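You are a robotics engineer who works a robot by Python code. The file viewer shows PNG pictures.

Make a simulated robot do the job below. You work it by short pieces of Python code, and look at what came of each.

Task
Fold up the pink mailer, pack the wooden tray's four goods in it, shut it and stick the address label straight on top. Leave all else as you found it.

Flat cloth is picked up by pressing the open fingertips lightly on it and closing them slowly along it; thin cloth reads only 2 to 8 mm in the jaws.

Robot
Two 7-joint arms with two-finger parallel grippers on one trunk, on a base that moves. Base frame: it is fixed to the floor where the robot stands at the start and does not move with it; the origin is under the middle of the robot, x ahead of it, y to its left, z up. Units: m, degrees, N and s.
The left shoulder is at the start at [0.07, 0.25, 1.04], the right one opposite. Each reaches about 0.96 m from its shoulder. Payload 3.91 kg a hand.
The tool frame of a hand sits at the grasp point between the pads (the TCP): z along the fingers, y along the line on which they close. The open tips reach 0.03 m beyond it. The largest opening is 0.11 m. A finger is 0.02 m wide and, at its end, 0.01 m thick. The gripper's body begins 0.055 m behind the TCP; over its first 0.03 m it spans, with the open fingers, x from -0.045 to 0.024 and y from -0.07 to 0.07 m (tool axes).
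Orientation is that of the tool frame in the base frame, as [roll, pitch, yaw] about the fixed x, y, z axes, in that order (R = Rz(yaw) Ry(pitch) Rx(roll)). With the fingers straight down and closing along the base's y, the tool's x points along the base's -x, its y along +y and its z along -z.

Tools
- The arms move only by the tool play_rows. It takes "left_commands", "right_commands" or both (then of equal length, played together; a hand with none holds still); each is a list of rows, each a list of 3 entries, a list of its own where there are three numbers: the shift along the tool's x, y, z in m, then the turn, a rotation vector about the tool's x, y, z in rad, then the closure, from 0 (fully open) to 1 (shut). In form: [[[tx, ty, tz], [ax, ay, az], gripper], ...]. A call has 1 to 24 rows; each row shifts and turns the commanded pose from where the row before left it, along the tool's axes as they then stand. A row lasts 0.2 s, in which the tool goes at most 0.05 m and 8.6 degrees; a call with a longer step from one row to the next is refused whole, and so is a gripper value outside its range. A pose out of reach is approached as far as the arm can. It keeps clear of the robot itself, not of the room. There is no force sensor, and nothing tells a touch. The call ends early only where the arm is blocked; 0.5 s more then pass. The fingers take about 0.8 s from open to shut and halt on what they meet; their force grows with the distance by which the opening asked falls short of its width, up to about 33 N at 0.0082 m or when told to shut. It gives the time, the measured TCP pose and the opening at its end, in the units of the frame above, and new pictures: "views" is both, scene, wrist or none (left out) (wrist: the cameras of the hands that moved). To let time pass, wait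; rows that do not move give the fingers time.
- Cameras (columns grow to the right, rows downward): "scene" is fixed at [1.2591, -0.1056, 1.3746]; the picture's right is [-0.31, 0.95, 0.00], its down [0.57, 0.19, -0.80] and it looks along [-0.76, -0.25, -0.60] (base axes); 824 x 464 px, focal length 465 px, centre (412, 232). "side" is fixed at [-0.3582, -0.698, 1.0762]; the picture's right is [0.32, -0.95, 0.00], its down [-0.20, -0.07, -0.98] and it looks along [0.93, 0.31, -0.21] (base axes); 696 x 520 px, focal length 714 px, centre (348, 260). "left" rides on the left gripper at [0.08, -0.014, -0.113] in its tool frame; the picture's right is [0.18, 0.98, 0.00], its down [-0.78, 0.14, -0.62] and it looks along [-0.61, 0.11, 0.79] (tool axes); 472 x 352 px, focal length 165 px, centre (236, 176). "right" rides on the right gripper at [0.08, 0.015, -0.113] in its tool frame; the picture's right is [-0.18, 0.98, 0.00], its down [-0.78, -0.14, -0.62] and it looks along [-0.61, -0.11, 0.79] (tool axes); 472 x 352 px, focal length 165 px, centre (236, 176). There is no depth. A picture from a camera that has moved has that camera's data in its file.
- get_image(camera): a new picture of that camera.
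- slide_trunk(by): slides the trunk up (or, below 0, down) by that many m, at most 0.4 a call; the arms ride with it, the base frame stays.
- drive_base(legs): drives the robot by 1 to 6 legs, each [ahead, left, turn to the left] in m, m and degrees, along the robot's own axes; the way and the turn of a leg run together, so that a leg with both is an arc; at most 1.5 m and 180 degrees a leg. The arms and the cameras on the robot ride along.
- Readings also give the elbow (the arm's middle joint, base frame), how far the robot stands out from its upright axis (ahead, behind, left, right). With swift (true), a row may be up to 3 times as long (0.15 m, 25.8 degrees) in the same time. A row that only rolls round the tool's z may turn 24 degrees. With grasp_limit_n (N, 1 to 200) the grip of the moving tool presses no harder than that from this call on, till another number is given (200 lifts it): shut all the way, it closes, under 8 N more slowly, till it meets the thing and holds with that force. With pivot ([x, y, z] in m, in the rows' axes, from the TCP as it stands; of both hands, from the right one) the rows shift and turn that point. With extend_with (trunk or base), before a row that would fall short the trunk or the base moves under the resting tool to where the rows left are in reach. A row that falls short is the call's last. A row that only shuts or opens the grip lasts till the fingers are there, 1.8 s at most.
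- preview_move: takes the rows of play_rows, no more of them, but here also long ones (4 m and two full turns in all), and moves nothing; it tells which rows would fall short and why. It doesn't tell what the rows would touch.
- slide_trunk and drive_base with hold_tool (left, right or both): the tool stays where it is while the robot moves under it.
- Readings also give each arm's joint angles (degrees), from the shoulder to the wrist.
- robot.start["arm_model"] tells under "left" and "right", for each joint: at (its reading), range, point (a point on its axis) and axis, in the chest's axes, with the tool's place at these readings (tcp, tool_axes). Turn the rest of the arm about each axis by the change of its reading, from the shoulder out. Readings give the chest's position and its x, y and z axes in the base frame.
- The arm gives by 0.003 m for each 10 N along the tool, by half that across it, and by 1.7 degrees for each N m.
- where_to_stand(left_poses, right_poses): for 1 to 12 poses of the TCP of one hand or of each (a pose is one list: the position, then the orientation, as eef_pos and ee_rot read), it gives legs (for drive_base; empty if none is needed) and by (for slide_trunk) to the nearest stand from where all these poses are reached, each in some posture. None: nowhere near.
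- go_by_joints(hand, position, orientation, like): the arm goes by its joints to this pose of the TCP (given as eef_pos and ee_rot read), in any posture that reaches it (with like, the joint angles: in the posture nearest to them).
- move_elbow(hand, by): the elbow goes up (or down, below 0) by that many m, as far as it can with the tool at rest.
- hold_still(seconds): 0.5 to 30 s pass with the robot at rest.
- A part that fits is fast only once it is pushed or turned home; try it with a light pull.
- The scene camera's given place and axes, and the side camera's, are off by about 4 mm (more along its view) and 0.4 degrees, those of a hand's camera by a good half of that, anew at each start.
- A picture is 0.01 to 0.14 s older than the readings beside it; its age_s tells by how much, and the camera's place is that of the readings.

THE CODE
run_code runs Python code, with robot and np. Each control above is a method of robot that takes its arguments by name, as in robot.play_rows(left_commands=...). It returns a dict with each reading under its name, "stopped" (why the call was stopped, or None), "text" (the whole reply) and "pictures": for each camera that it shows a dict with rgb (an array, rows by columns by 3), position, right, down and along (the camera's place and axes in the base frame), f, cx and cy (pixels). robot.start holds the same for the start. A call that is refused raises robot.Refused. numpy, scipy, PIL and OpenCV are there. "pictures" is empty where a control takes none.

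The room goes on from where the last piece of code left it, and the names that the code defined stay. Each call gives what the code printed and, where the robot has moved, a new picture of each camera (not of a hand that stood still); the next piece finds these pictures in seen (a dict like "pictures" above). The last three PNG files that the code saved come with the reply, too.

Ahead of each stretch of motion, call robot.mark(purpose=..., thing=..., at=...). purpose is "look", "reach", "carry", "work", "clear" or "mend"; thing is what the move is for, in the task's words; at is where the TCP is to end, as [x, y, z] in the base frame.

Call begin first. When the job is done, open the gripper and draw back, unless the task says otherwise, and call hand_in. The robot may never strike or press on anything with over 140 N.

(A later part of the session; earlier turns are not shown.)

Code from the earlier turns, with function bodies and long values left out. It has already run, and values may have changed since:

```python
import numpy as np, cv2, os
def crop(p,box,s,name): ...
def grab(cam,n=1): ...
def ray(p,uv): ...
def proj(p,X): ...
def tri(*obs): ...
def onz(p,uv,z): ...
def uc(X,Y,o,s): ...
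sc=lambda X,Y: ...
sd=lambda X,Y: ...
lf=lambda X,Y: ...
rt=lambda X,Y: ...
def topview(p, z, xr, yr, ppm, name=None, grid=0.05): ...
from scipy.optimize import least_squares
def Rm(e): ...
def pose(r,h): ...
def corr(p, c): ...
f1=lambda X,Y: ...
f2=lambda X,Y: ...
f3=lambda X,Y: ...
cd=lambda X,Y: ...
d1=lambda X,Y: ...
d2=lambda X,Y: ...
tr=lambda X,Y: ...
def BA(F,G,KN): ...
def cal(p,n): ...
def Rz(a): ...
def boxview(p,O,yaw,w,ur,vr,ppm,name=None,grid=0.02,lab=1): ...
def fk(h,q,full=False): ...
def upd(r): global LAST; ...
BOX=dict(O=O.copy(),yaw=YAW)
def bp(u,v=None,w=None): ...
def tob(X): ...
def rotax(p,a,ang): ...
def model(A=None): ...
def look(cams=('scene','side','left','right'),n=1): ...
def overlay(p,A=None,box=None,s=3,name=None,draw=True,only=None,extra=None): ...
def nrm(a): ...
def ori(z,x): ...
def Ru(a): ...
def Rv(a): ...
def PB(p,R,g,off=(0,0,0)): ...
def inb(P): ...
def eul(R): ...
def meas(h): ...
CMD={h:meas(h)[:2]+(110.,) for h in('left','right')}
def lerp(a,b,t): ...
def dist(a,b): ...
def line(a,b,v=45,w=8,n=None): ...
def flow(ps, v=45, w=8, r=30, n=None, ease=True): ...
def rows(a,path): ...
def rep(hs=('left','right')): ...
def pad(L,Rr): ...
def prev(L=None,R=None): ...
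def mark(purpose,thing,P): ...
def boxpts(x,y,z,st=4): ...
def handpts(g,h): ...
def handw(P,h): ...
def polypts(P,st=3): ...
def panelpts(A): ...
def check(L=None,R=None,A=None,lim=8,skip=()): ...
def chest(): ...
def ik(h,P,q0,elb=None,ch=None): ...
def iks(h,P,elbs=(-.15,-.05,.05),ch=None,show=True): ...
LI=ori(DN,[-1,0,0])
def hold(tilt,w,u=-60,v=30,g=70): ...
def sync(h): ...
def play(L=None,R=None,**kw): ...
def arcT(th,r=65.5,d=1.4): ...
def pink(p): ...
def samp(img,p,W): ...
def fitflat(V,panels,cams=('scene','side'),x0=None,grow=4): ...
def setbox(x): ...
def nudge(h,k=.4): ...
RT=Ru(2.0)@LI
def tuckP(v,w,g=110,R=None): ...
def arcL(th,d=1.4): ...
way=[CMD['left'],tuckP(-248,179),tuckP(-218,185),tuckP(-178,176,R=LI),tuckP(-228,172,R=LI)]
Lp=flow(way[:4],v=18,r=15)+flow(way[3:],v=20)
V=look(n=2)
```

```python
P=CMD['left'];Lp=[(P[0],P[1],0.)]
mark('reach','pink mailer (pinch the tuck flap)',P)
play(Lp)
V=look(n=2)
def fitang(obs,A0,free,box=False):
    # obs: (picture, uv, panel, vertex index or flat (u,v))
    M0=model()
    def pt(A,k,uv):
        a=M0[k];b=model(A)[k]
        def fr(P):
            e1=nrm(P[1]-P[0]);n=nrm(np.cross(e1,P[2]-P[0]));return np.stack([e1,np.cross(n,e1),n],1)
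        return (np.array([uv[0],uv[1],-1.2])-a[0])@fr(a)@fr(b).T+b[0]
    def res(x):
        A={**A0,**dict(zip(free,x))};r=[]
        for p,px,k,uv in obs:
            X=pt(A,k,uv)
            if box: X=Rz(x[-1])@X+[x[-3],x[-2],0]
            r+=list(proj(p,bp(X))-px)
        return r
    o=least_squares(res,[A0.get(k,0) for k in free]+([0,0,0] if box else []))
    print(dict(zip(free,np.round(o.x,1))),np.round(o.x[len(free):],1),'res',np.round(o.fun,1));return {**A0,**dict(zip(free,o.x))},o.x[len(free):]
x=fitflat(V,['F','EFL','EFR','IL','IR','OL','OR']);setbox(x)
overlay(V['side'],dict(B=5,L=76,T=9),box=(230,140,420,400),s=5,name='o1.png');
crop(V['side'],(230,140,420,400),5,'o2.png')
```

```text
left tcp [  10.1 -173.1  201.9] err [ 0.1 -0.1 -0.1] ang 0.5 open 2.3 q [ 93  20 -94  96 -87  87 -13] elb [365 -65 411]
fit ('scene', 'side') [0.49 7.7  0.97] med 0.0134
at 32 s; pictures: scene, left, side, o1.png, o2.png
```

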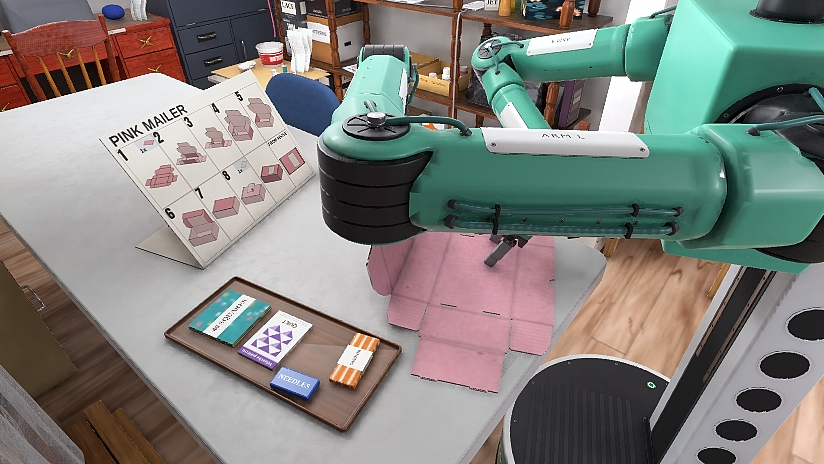

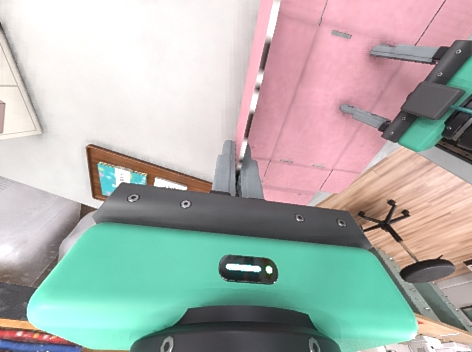

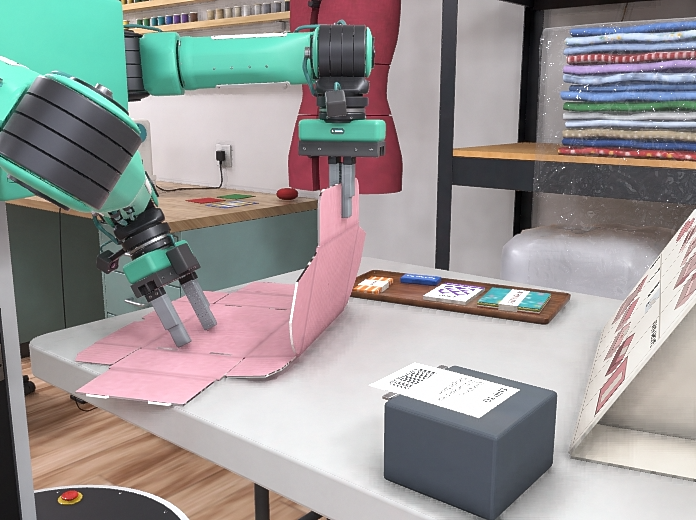

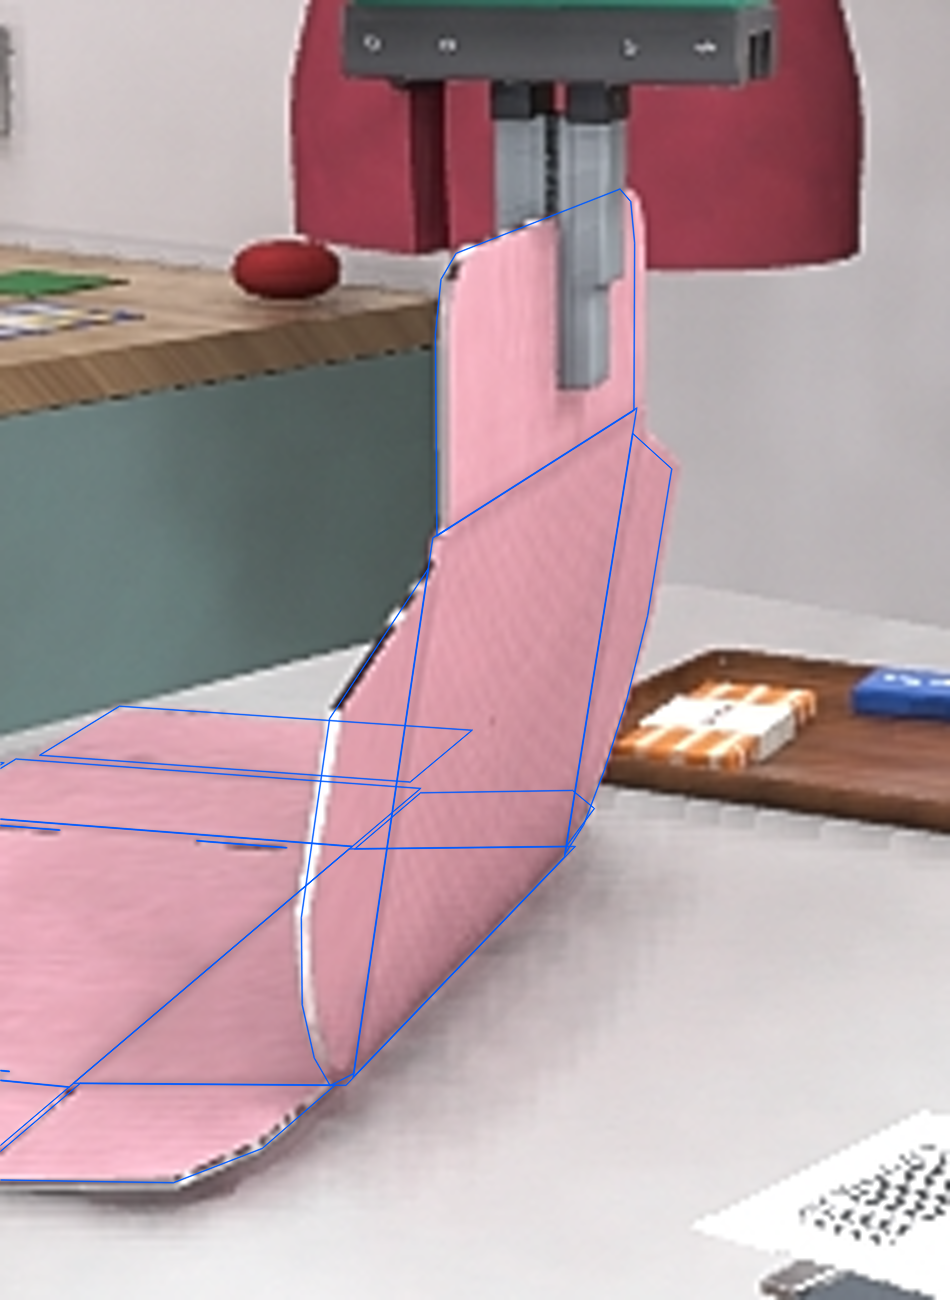

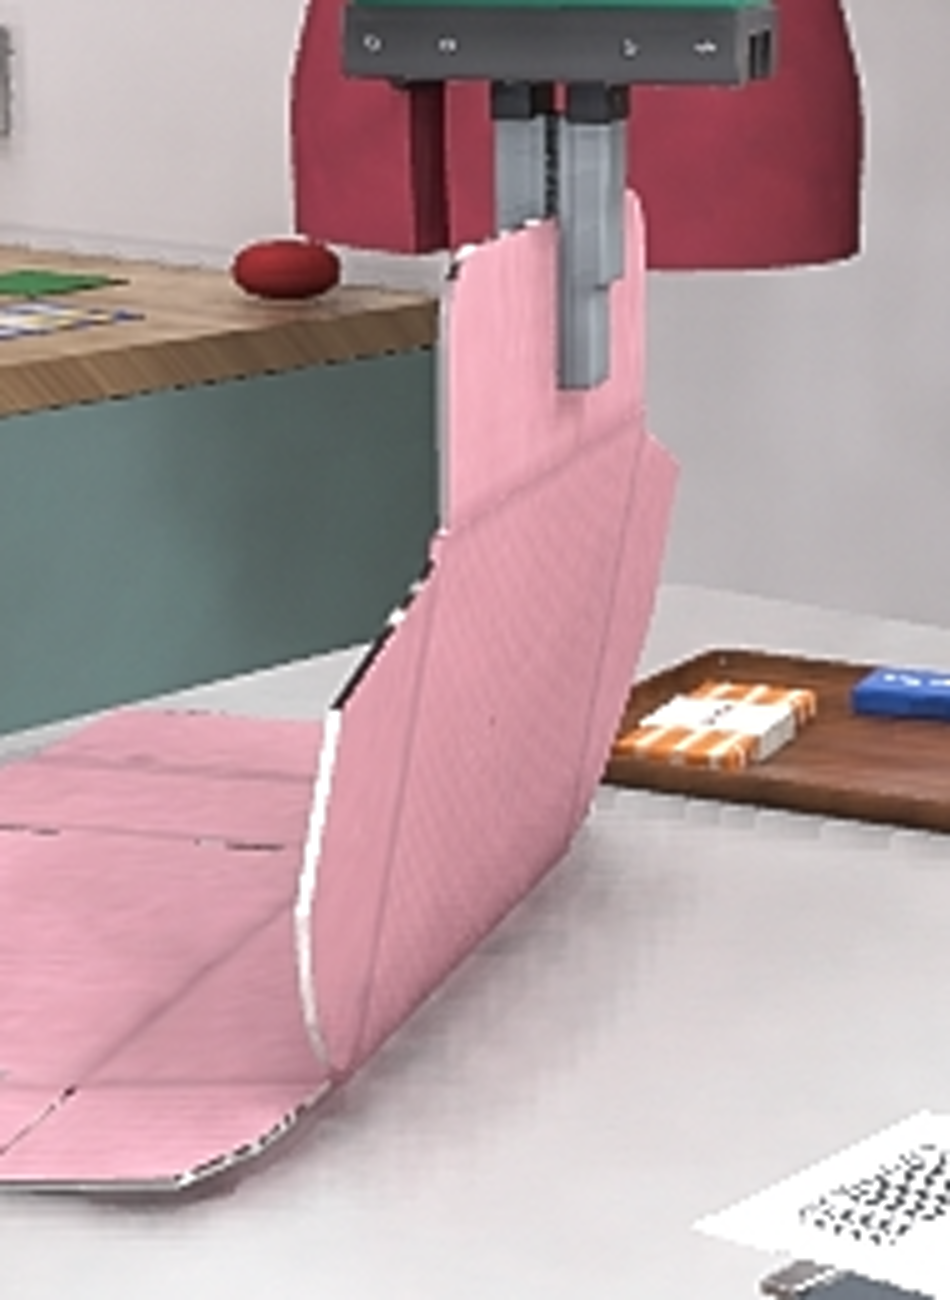

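```python
p0,R0,_=inb(CMD['left']);print(p0)
def tcrease(b,lam):
    b,lam=np.radians([b,lam]);return np.array([0,-75-75.5*np.cos(b)-145*np.cos(lam),-1.2+75.5*np.sin(b)+145*np.sin(lam)])
c0=tcrease(5,81);offT=R0.T@(np.array([p0[0],c0[1],c0[2]])-p0);print(c0,offT)
def tuckhold(b,lam,tilt,g=0): return PB(tcrease(b,lam)+[p0[0],0,0],Ru(-tilt)@R0,g,off=offT)
keys=[(5,81,0),(30,84,0),(55,90,0),(75,100,4),(98,120,15)]
ss=np.concatenate([[.12],np.linspace(.35,3.85,13),[4]])
ks=[[np.interp(s,range(5),[k[j] for k in keys]) for j in range(3)] for s in ss]
Lp=[tuckhold(*k) for k in ks];As=[dict(B=k[0],L=k[1]-k[0],T=90+k[2]-k[1]) for k in ks]
check(Lp,None,As,lim=20,skip=('base','OR','F'));prev(Lp)
mark('work','pink mailer (raise the back wall)',Lp[-1])
play(Lp);rep(['right'])
V=look(n=2)
overlay(V['side'],As[-1],box=(100,100,400,410),s=4,name='o1.png');
```

```text
[   8.5495 -174.08    202.    ]
[   0.     -172.8957  148.5951] [ 0.0078  1.1842 53.4049]
clear: {'L-R': (39.0, 14), ('L', 'f+', 'T'): (0.5, 0), ('L', 'f-', 'T'): (0.5, 0), ('R', 'f+', 'table'): (-2.3, 0), ('R', 'f-', 'table'): (-2.3, 0)}
preview: every row is in reach
left tcp [  8.1  20.3 251.8] err [-0.5 -0.3  0.8] ang 0.6 open 2.3 q [103  18 -92 132 -94  90  26] elb [351 -61 477]
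right tcp [-60.4  30.9  33.2] err [-0.   2.3  6.8] ang 0.6 open 70.1 q [  76   22 -117  135 -147   92  -59] elb [-387  -31  292]
at 35 s; pictures: scene, left, side, o1.png
```

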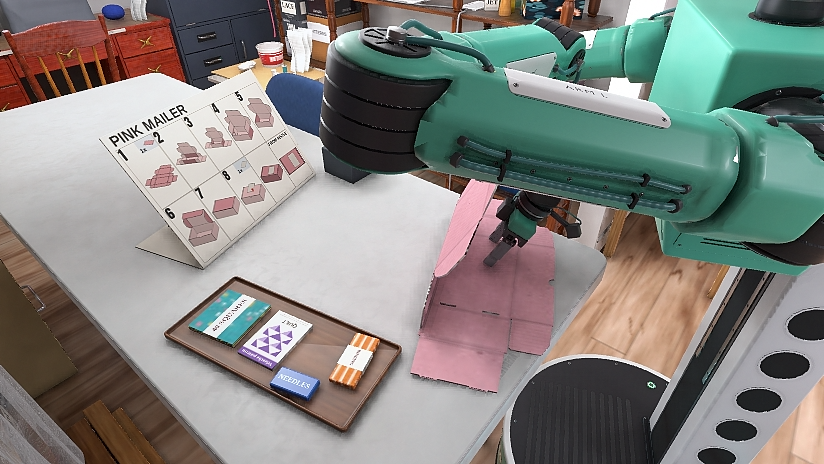

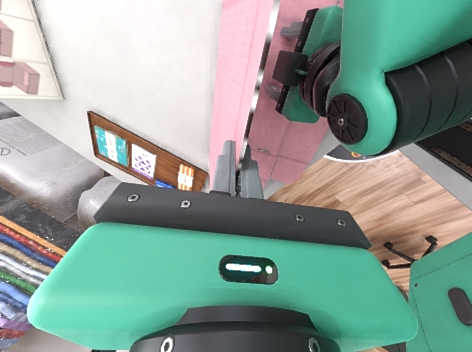

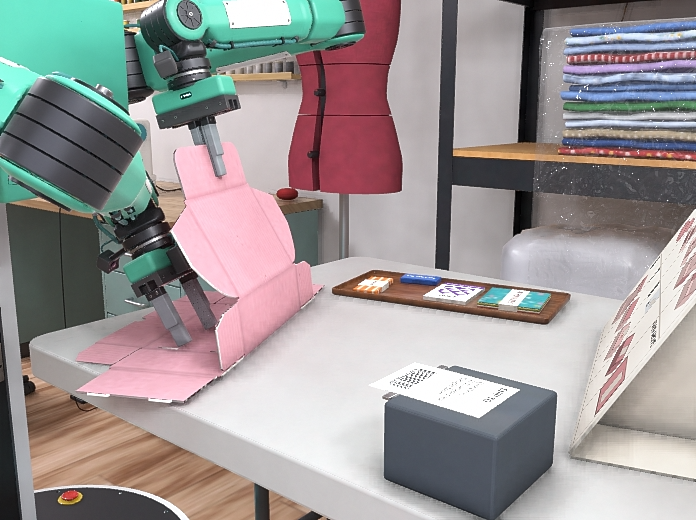

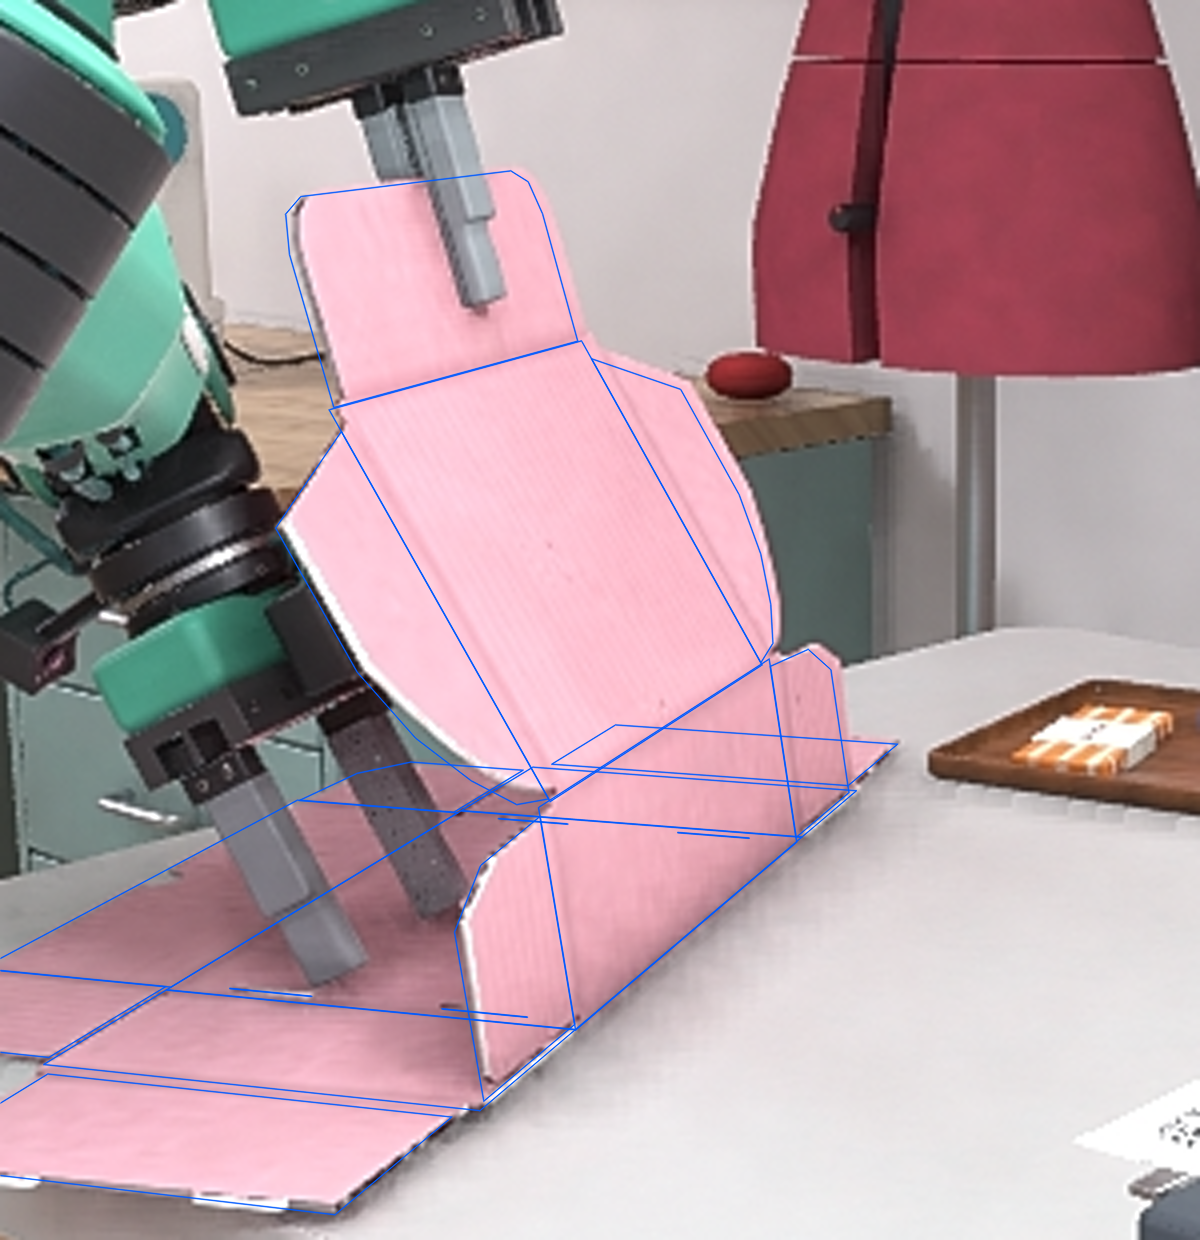

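```python
P=CMD['left'];mark('work','pink mailer (let the back wall settle)',P)
play([(P[0],P[1],110.)])
V=look(n=2)
overlay(V['side'],dict(B=75,L=35,T=0),box=(100,100,400,410),s=4,name='o1.png');
crop(V['side'],(100,100,400,410),4,'o2.png')
```

```text
left tcp [  7.9  21.5 251.8] err [-0.6  0.8  0.8] ang 0.5 open 109.7 q [103  18 -92 132 -94  89  26] elb [350 -63 478]
at 36 s; pictures: scene, left, side, o1.png, o2.png
```

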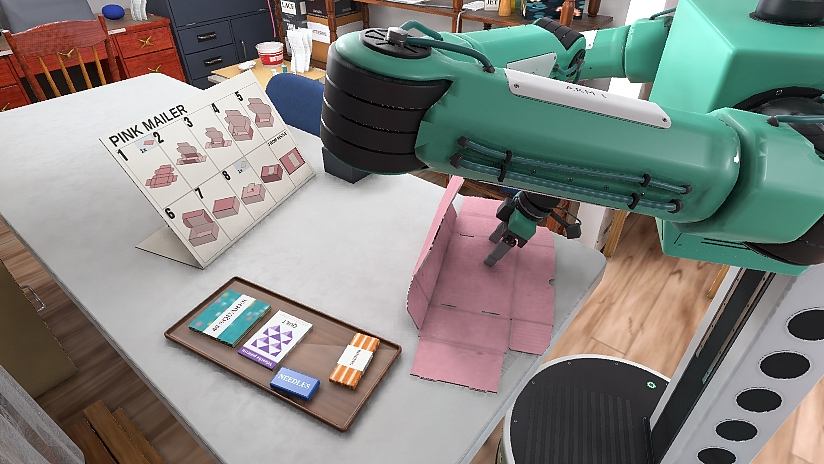

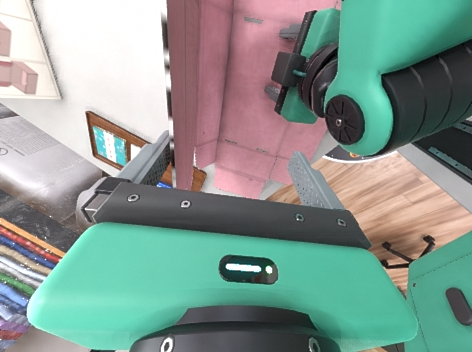

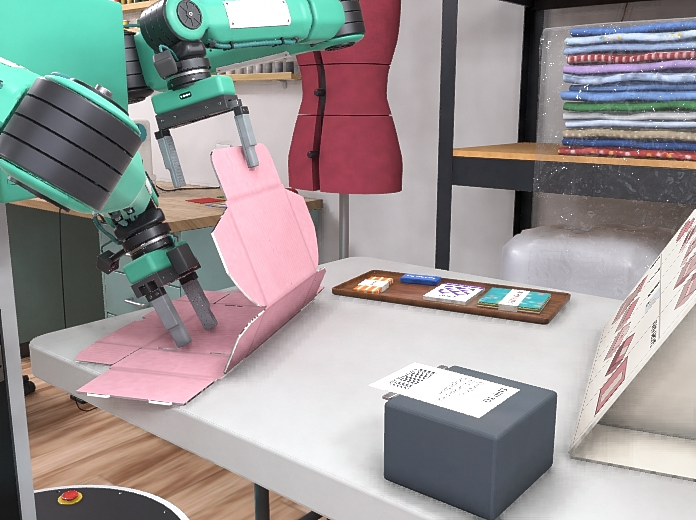

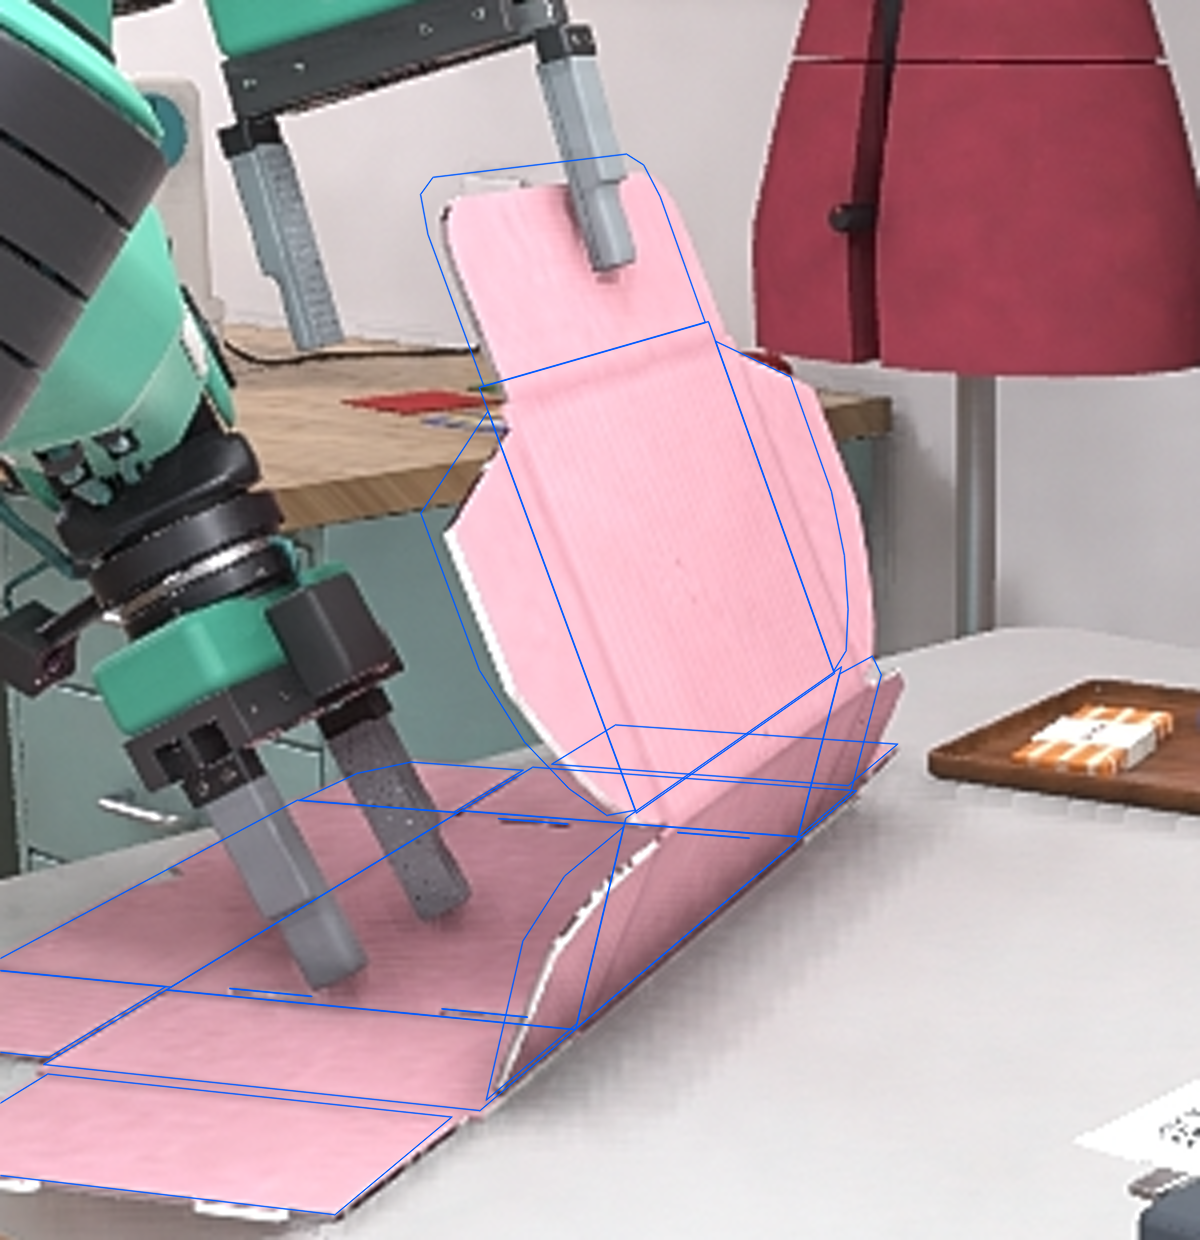

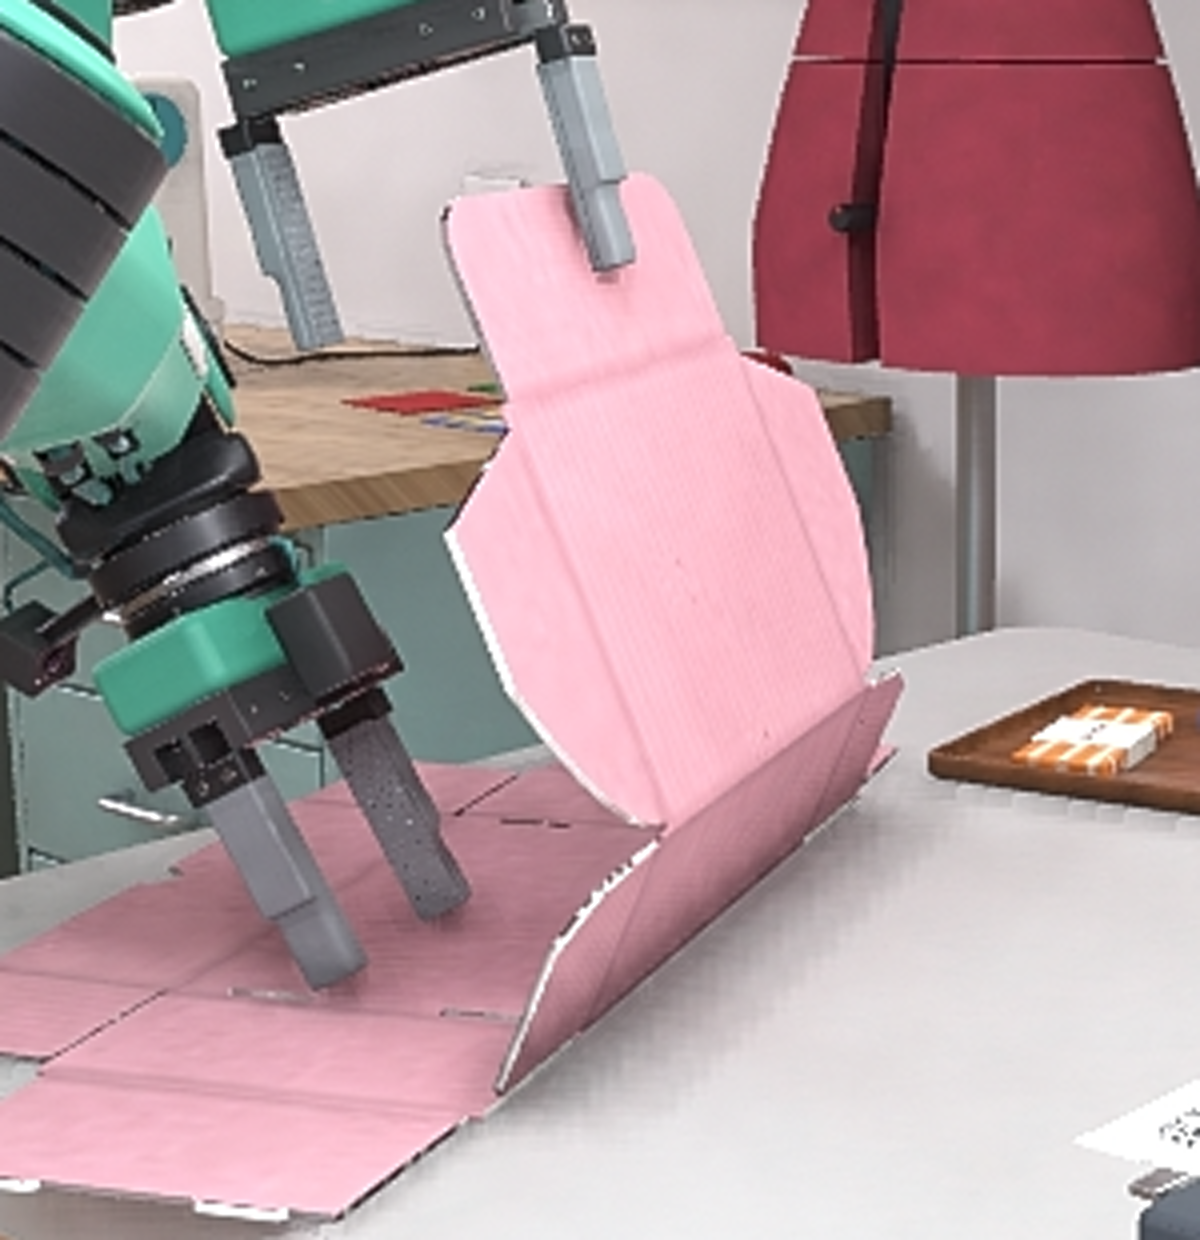

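```python
x=fitflat(V,['F','EFL','EFR','IL','IR','OL','OR']);setbox(x)
s2=lambda X,Y:uc(X,Y,(100,100),4)
obs=[(V['side'],s2(664,829),'B',(-113,-150.5)),(V['side'],s2(447,532),'DR',(-170,-265)),(V['side'],s2(508,405),'L',(-104,-295.5)),(V['side'],s2(726,336),'L',(104,-295.5)),(V['side'],s2(555,946),'EBR',(-184,-131)),(V['side'],s2(646,172),'T',(88,-363))]
A,_=fitang(obs,dict(B=66,L=45,T=2),['B','L','T'])
check(None,[CMD['right']],A,lim=10,skip=('base',))
crop(V['left'],(120,60,280,200),8,'o1.png')
overlay(V['scene'],A,box=(370,150,590,410),s=5,name='o2.png');
```

```text
fit ('scene', 'side') [0.89 7.39 0.91] med 0.0256
{'B': np.float64(66.9), 'L': np.float64(44.8), 'T': np.float64(0.6)} [] res [-1.1  0.9  0.7 -0.4 -1.   0.3  0.6  0.3 -1.2  1.5  0.4  0.9]
clear: {'L-R': (23.8, 0), ('L', 'f-', 'T'): (1.9, 0), ('R', 'f+', 'table'): (-2.3, 0), ('R', 'f-', 'table'): (-2.3, 0)}
at 36 s; pictures: o1.png, o2.png
```

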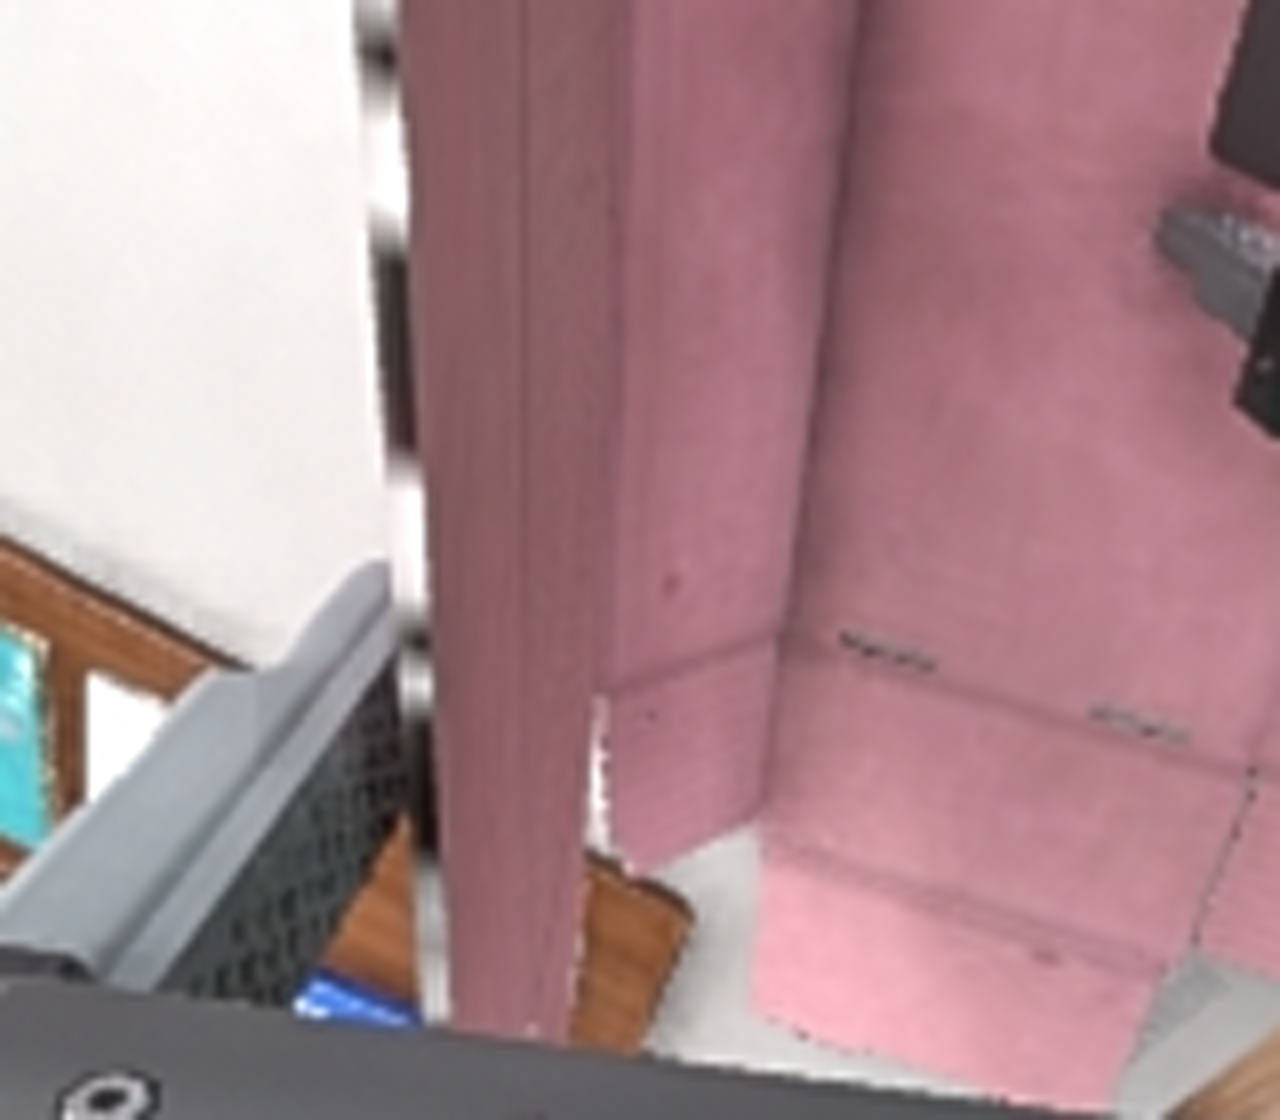

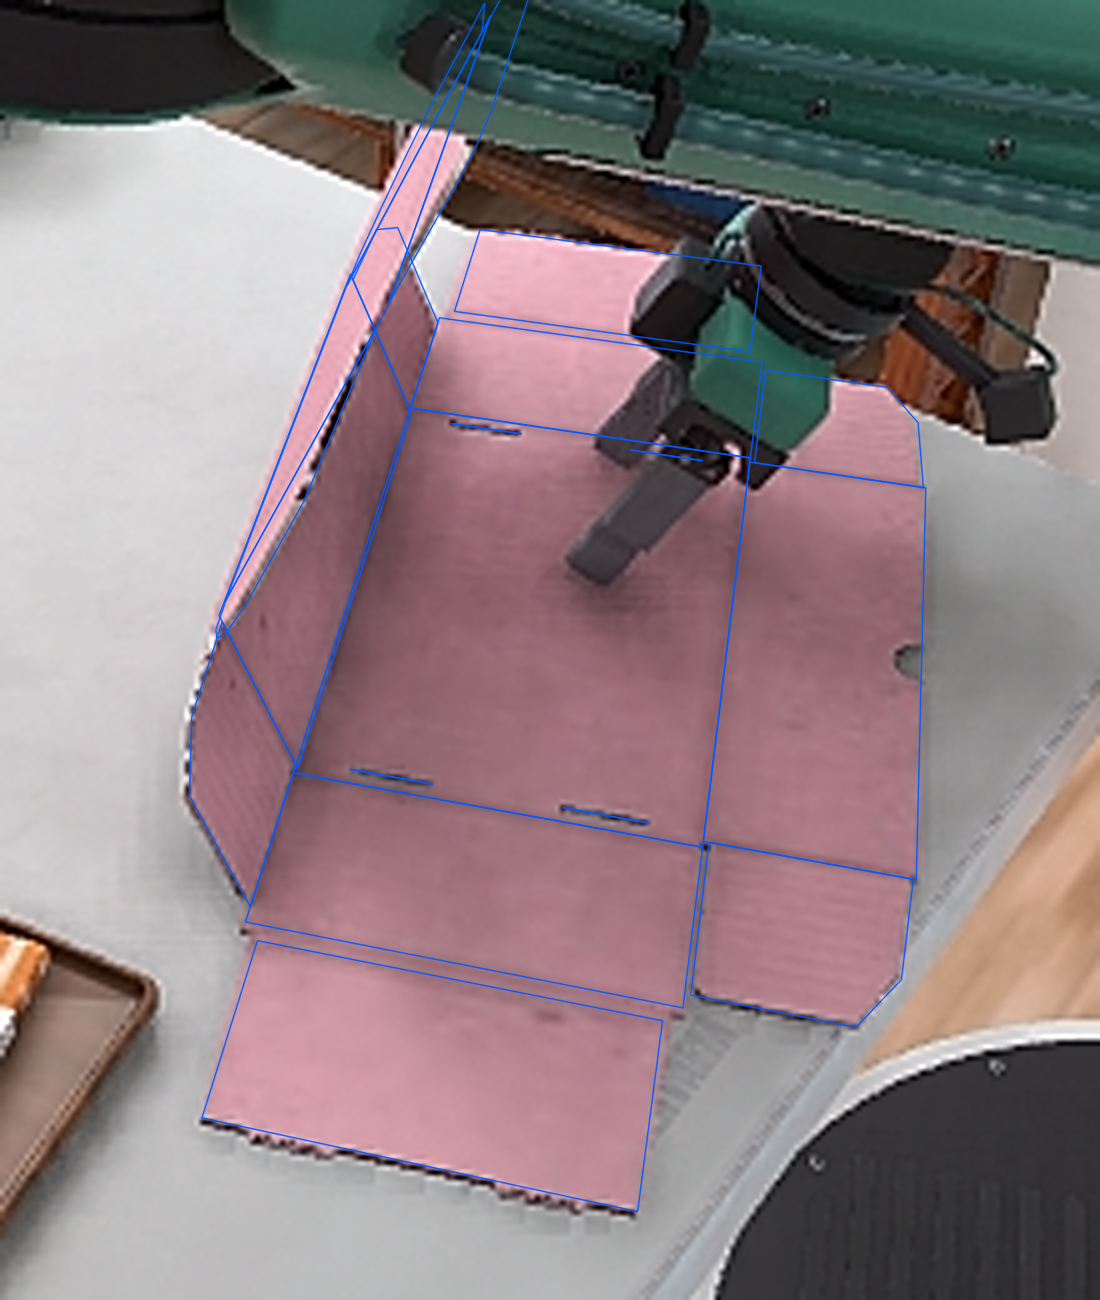

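```python
def shat(b,back=True):
    b=np.radians(b);return np.array([0,(-1 if back else 1)*np.cos(b),np.sin(b)])
def earP(side,back,b,ea,g,e=45,du=34,s=35,out=0,flip=False):
    # pinch of an ear: side +1 left, -1 right; wall angle b, ear angle ea
    sh=shat(b,back);uh=np.array([side,0,0.]);n=np.array([0,(1 if back else -1)*np.sin(np.radians(b)),np.cos(np.radians(b))])
    d=uh*np.cos(np.radians(ea))+n*np.sin(np.radians(ea))
    o=np.array([side*113.5,-75 if back else 75,-1.3]);ce,se=np.cos(np.radians(e)),np.sin(np.radians(e))
    z=-d*ce-sh*se;x=-d*se+sh*ce
    return PB(o+d*du+sh*s-z*out,ori(z,-x if flip else x),g,off=(0,0,30))
offT=np.array([0,0,53.]);R0=LI
def tuckhold(b,lam,tilt,g=0,out=0): return PB(tcrease(b,lam)+[8,0,0],Ru(-tilt)@LI,g,off=offT+[0,0,out])
A=dict(B=66,L=45,T=0)
p,R_,_=inb(CMD['right'])
Rp=flow([CMD['right'],PB(p+[-10,8,30],R_,60),PB([-200,10,100],lerp(CMD['right'],earP(-1,1,66,0,40),.45)[1].T.T@np.eye(3) if False else Rz(BOX['yaw']).T@lerp(CMD['right'],earP(-1,1,66,0,40),.45)[1],50),earP(-1,1,66,0,40,out=75),earP(-1,1,66,0,36)],r=35)
Lp=flow([CMD['left'],tuckhold(66,111,21,60)],v=15)
print(len(Rp));check(Lp,Rp,A,lim=12);prev(Lp,Rp)
for b,ea in((66,0),(125,0),(90,0),(90,90),(90,125)): iks('right',earP(-1,1,b,ea,0),(-.1,))
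ks=[(b,lam) for b,lam in zip(np.linspace(66,130,9),np.linspace(111,85,9))]
check([tuckhold(b,l,l-90) for b,l in ks],[earP(-1,1,b,0,2) for b,l in ks],[dict(B=b,L=l-b) for b,l in ks],lim=12)
```

```text
18
clear: {'L-R': (33.2, 0), ('L', 'f-', 'T'): (2.4, 0), ('R', 'body', 'DR'): (1.3, 9)}
preview: every row is in reach
right [ 67  52 -92  98 -54  59 -55] err 0.0 [-552   97  288]
right [  55   67  -94  126 -137   16  -30] err 0.0 [-608  198  288]
right [ 62  59 -88 113 -75  43 -55] err 0.0 [-584  146  288]
right [  85   27 -128  137 -164   91  125] err 0.2 [-420  -25  344]
right [  76   15 -113  123 -141  114  146] err 0.0 [-340  -43  288]
clear: {'L-R': (179.0, 5), ('L', 'f+', 'T'): (0.0, 4), ('L', 'f-', 'T'): (0.0, 4), ('R', 'f+', 'EBR'): (0.9, 8), ('R', 'f-', 'EBR'): (1.0, 1), ('R', 'cam', 'DR'): (3.6, 4)}
at 36 s; pictures: scene, side
```

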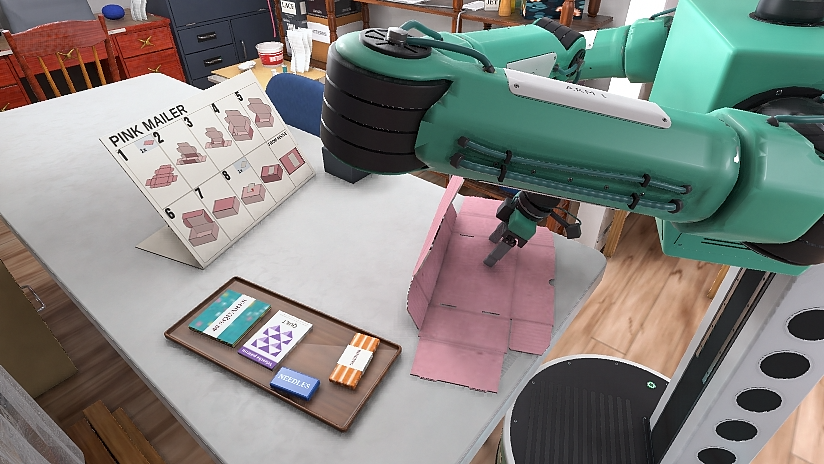

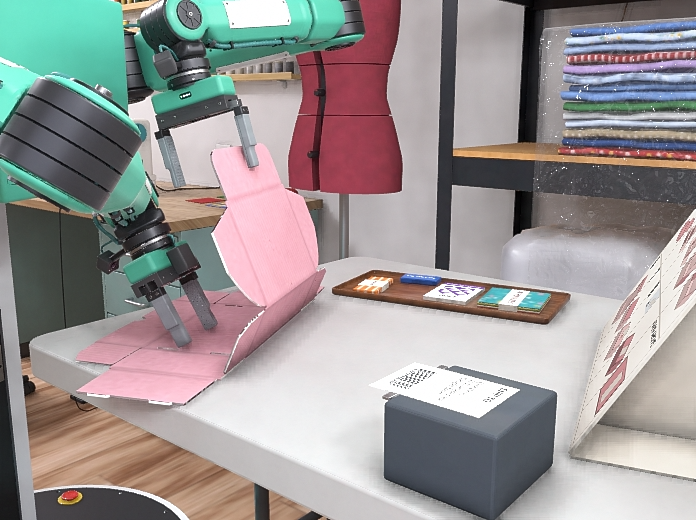

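```python
def mixR(a,b,t): return Rz(BOX['yaw']).T@lerp(a,b,t)[1]
E=dict(e=42,du=37,s=35)
tg=earP(-1,1,66,0,40,**E)
Rp=flow([CMD['right'],PB(p+[-15,10,28],R_,65),PB([-190,25,95],mixR(CMD['right'],tg,.3),55),PB([-250,-50,112],mixR(CMD['right'],tg,.75),45),earP(-1,1,66,0,40,out=62,**E),tg],r=35)
print(len(Rp));check(Lp,Rp,A,lim=12)
check([tuckhold(b,l,l-90) for b,l in ks],[earP(-1,1,b,0,2,**E) for b,l in ks],[dict(B=b,L=l-b) for b,l in ks],lim=12)
```

```text
19
clear: {'L-R': (36.4, 0), ('L', 'f-', 'T'): (2.4, 0)}
clear: {'L-R': (190.2, 5), ('L', 'f+', 'T'): (0.0, 4), ('L', 'f-', 'T'): (0.0, 4), ('R', 'f+', 'EBR'): (0.9, 8), ('R', 'f-', 'EBR'): (1.0, 2)}
at 36 s; pictures: none, as the robot has not moved
```

```python
mark('reach','pink mailer (back right ear)',Rp[-1])
play(Lp,Rp)
V=look(n=2)
x=fitflat(V,['F','EFL','EFR','IL','IR','OL','OR']);setbox(x)
overlay(V['side'],A,box=(100,100,400,410),s=4,name='o1.png');
overlay(V['right'],A,box=(80,0,400,240),s=4,name='o2.png');
```

```text
left tcp [  7.7 -33.2 252.1] err [-0.3  1.5 -0.5] ang 0.3 open 59.6 q [ 104   20  -95  128 -100   88   20] elb [364 -58 483]
right tcp [-174.1  -96.7   48. ] err [-1.3  0.7 -1. ] ang 0.2 open 40.1 q [ 69  53 -95  99 -50  57 -59] elb [-559  102  299]
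fit ('scene', 'side') [-0.2   8.96  0.94] med 0.0175
at 41 s; pictures: scene, right, left, side, o1.png, o2.png
```

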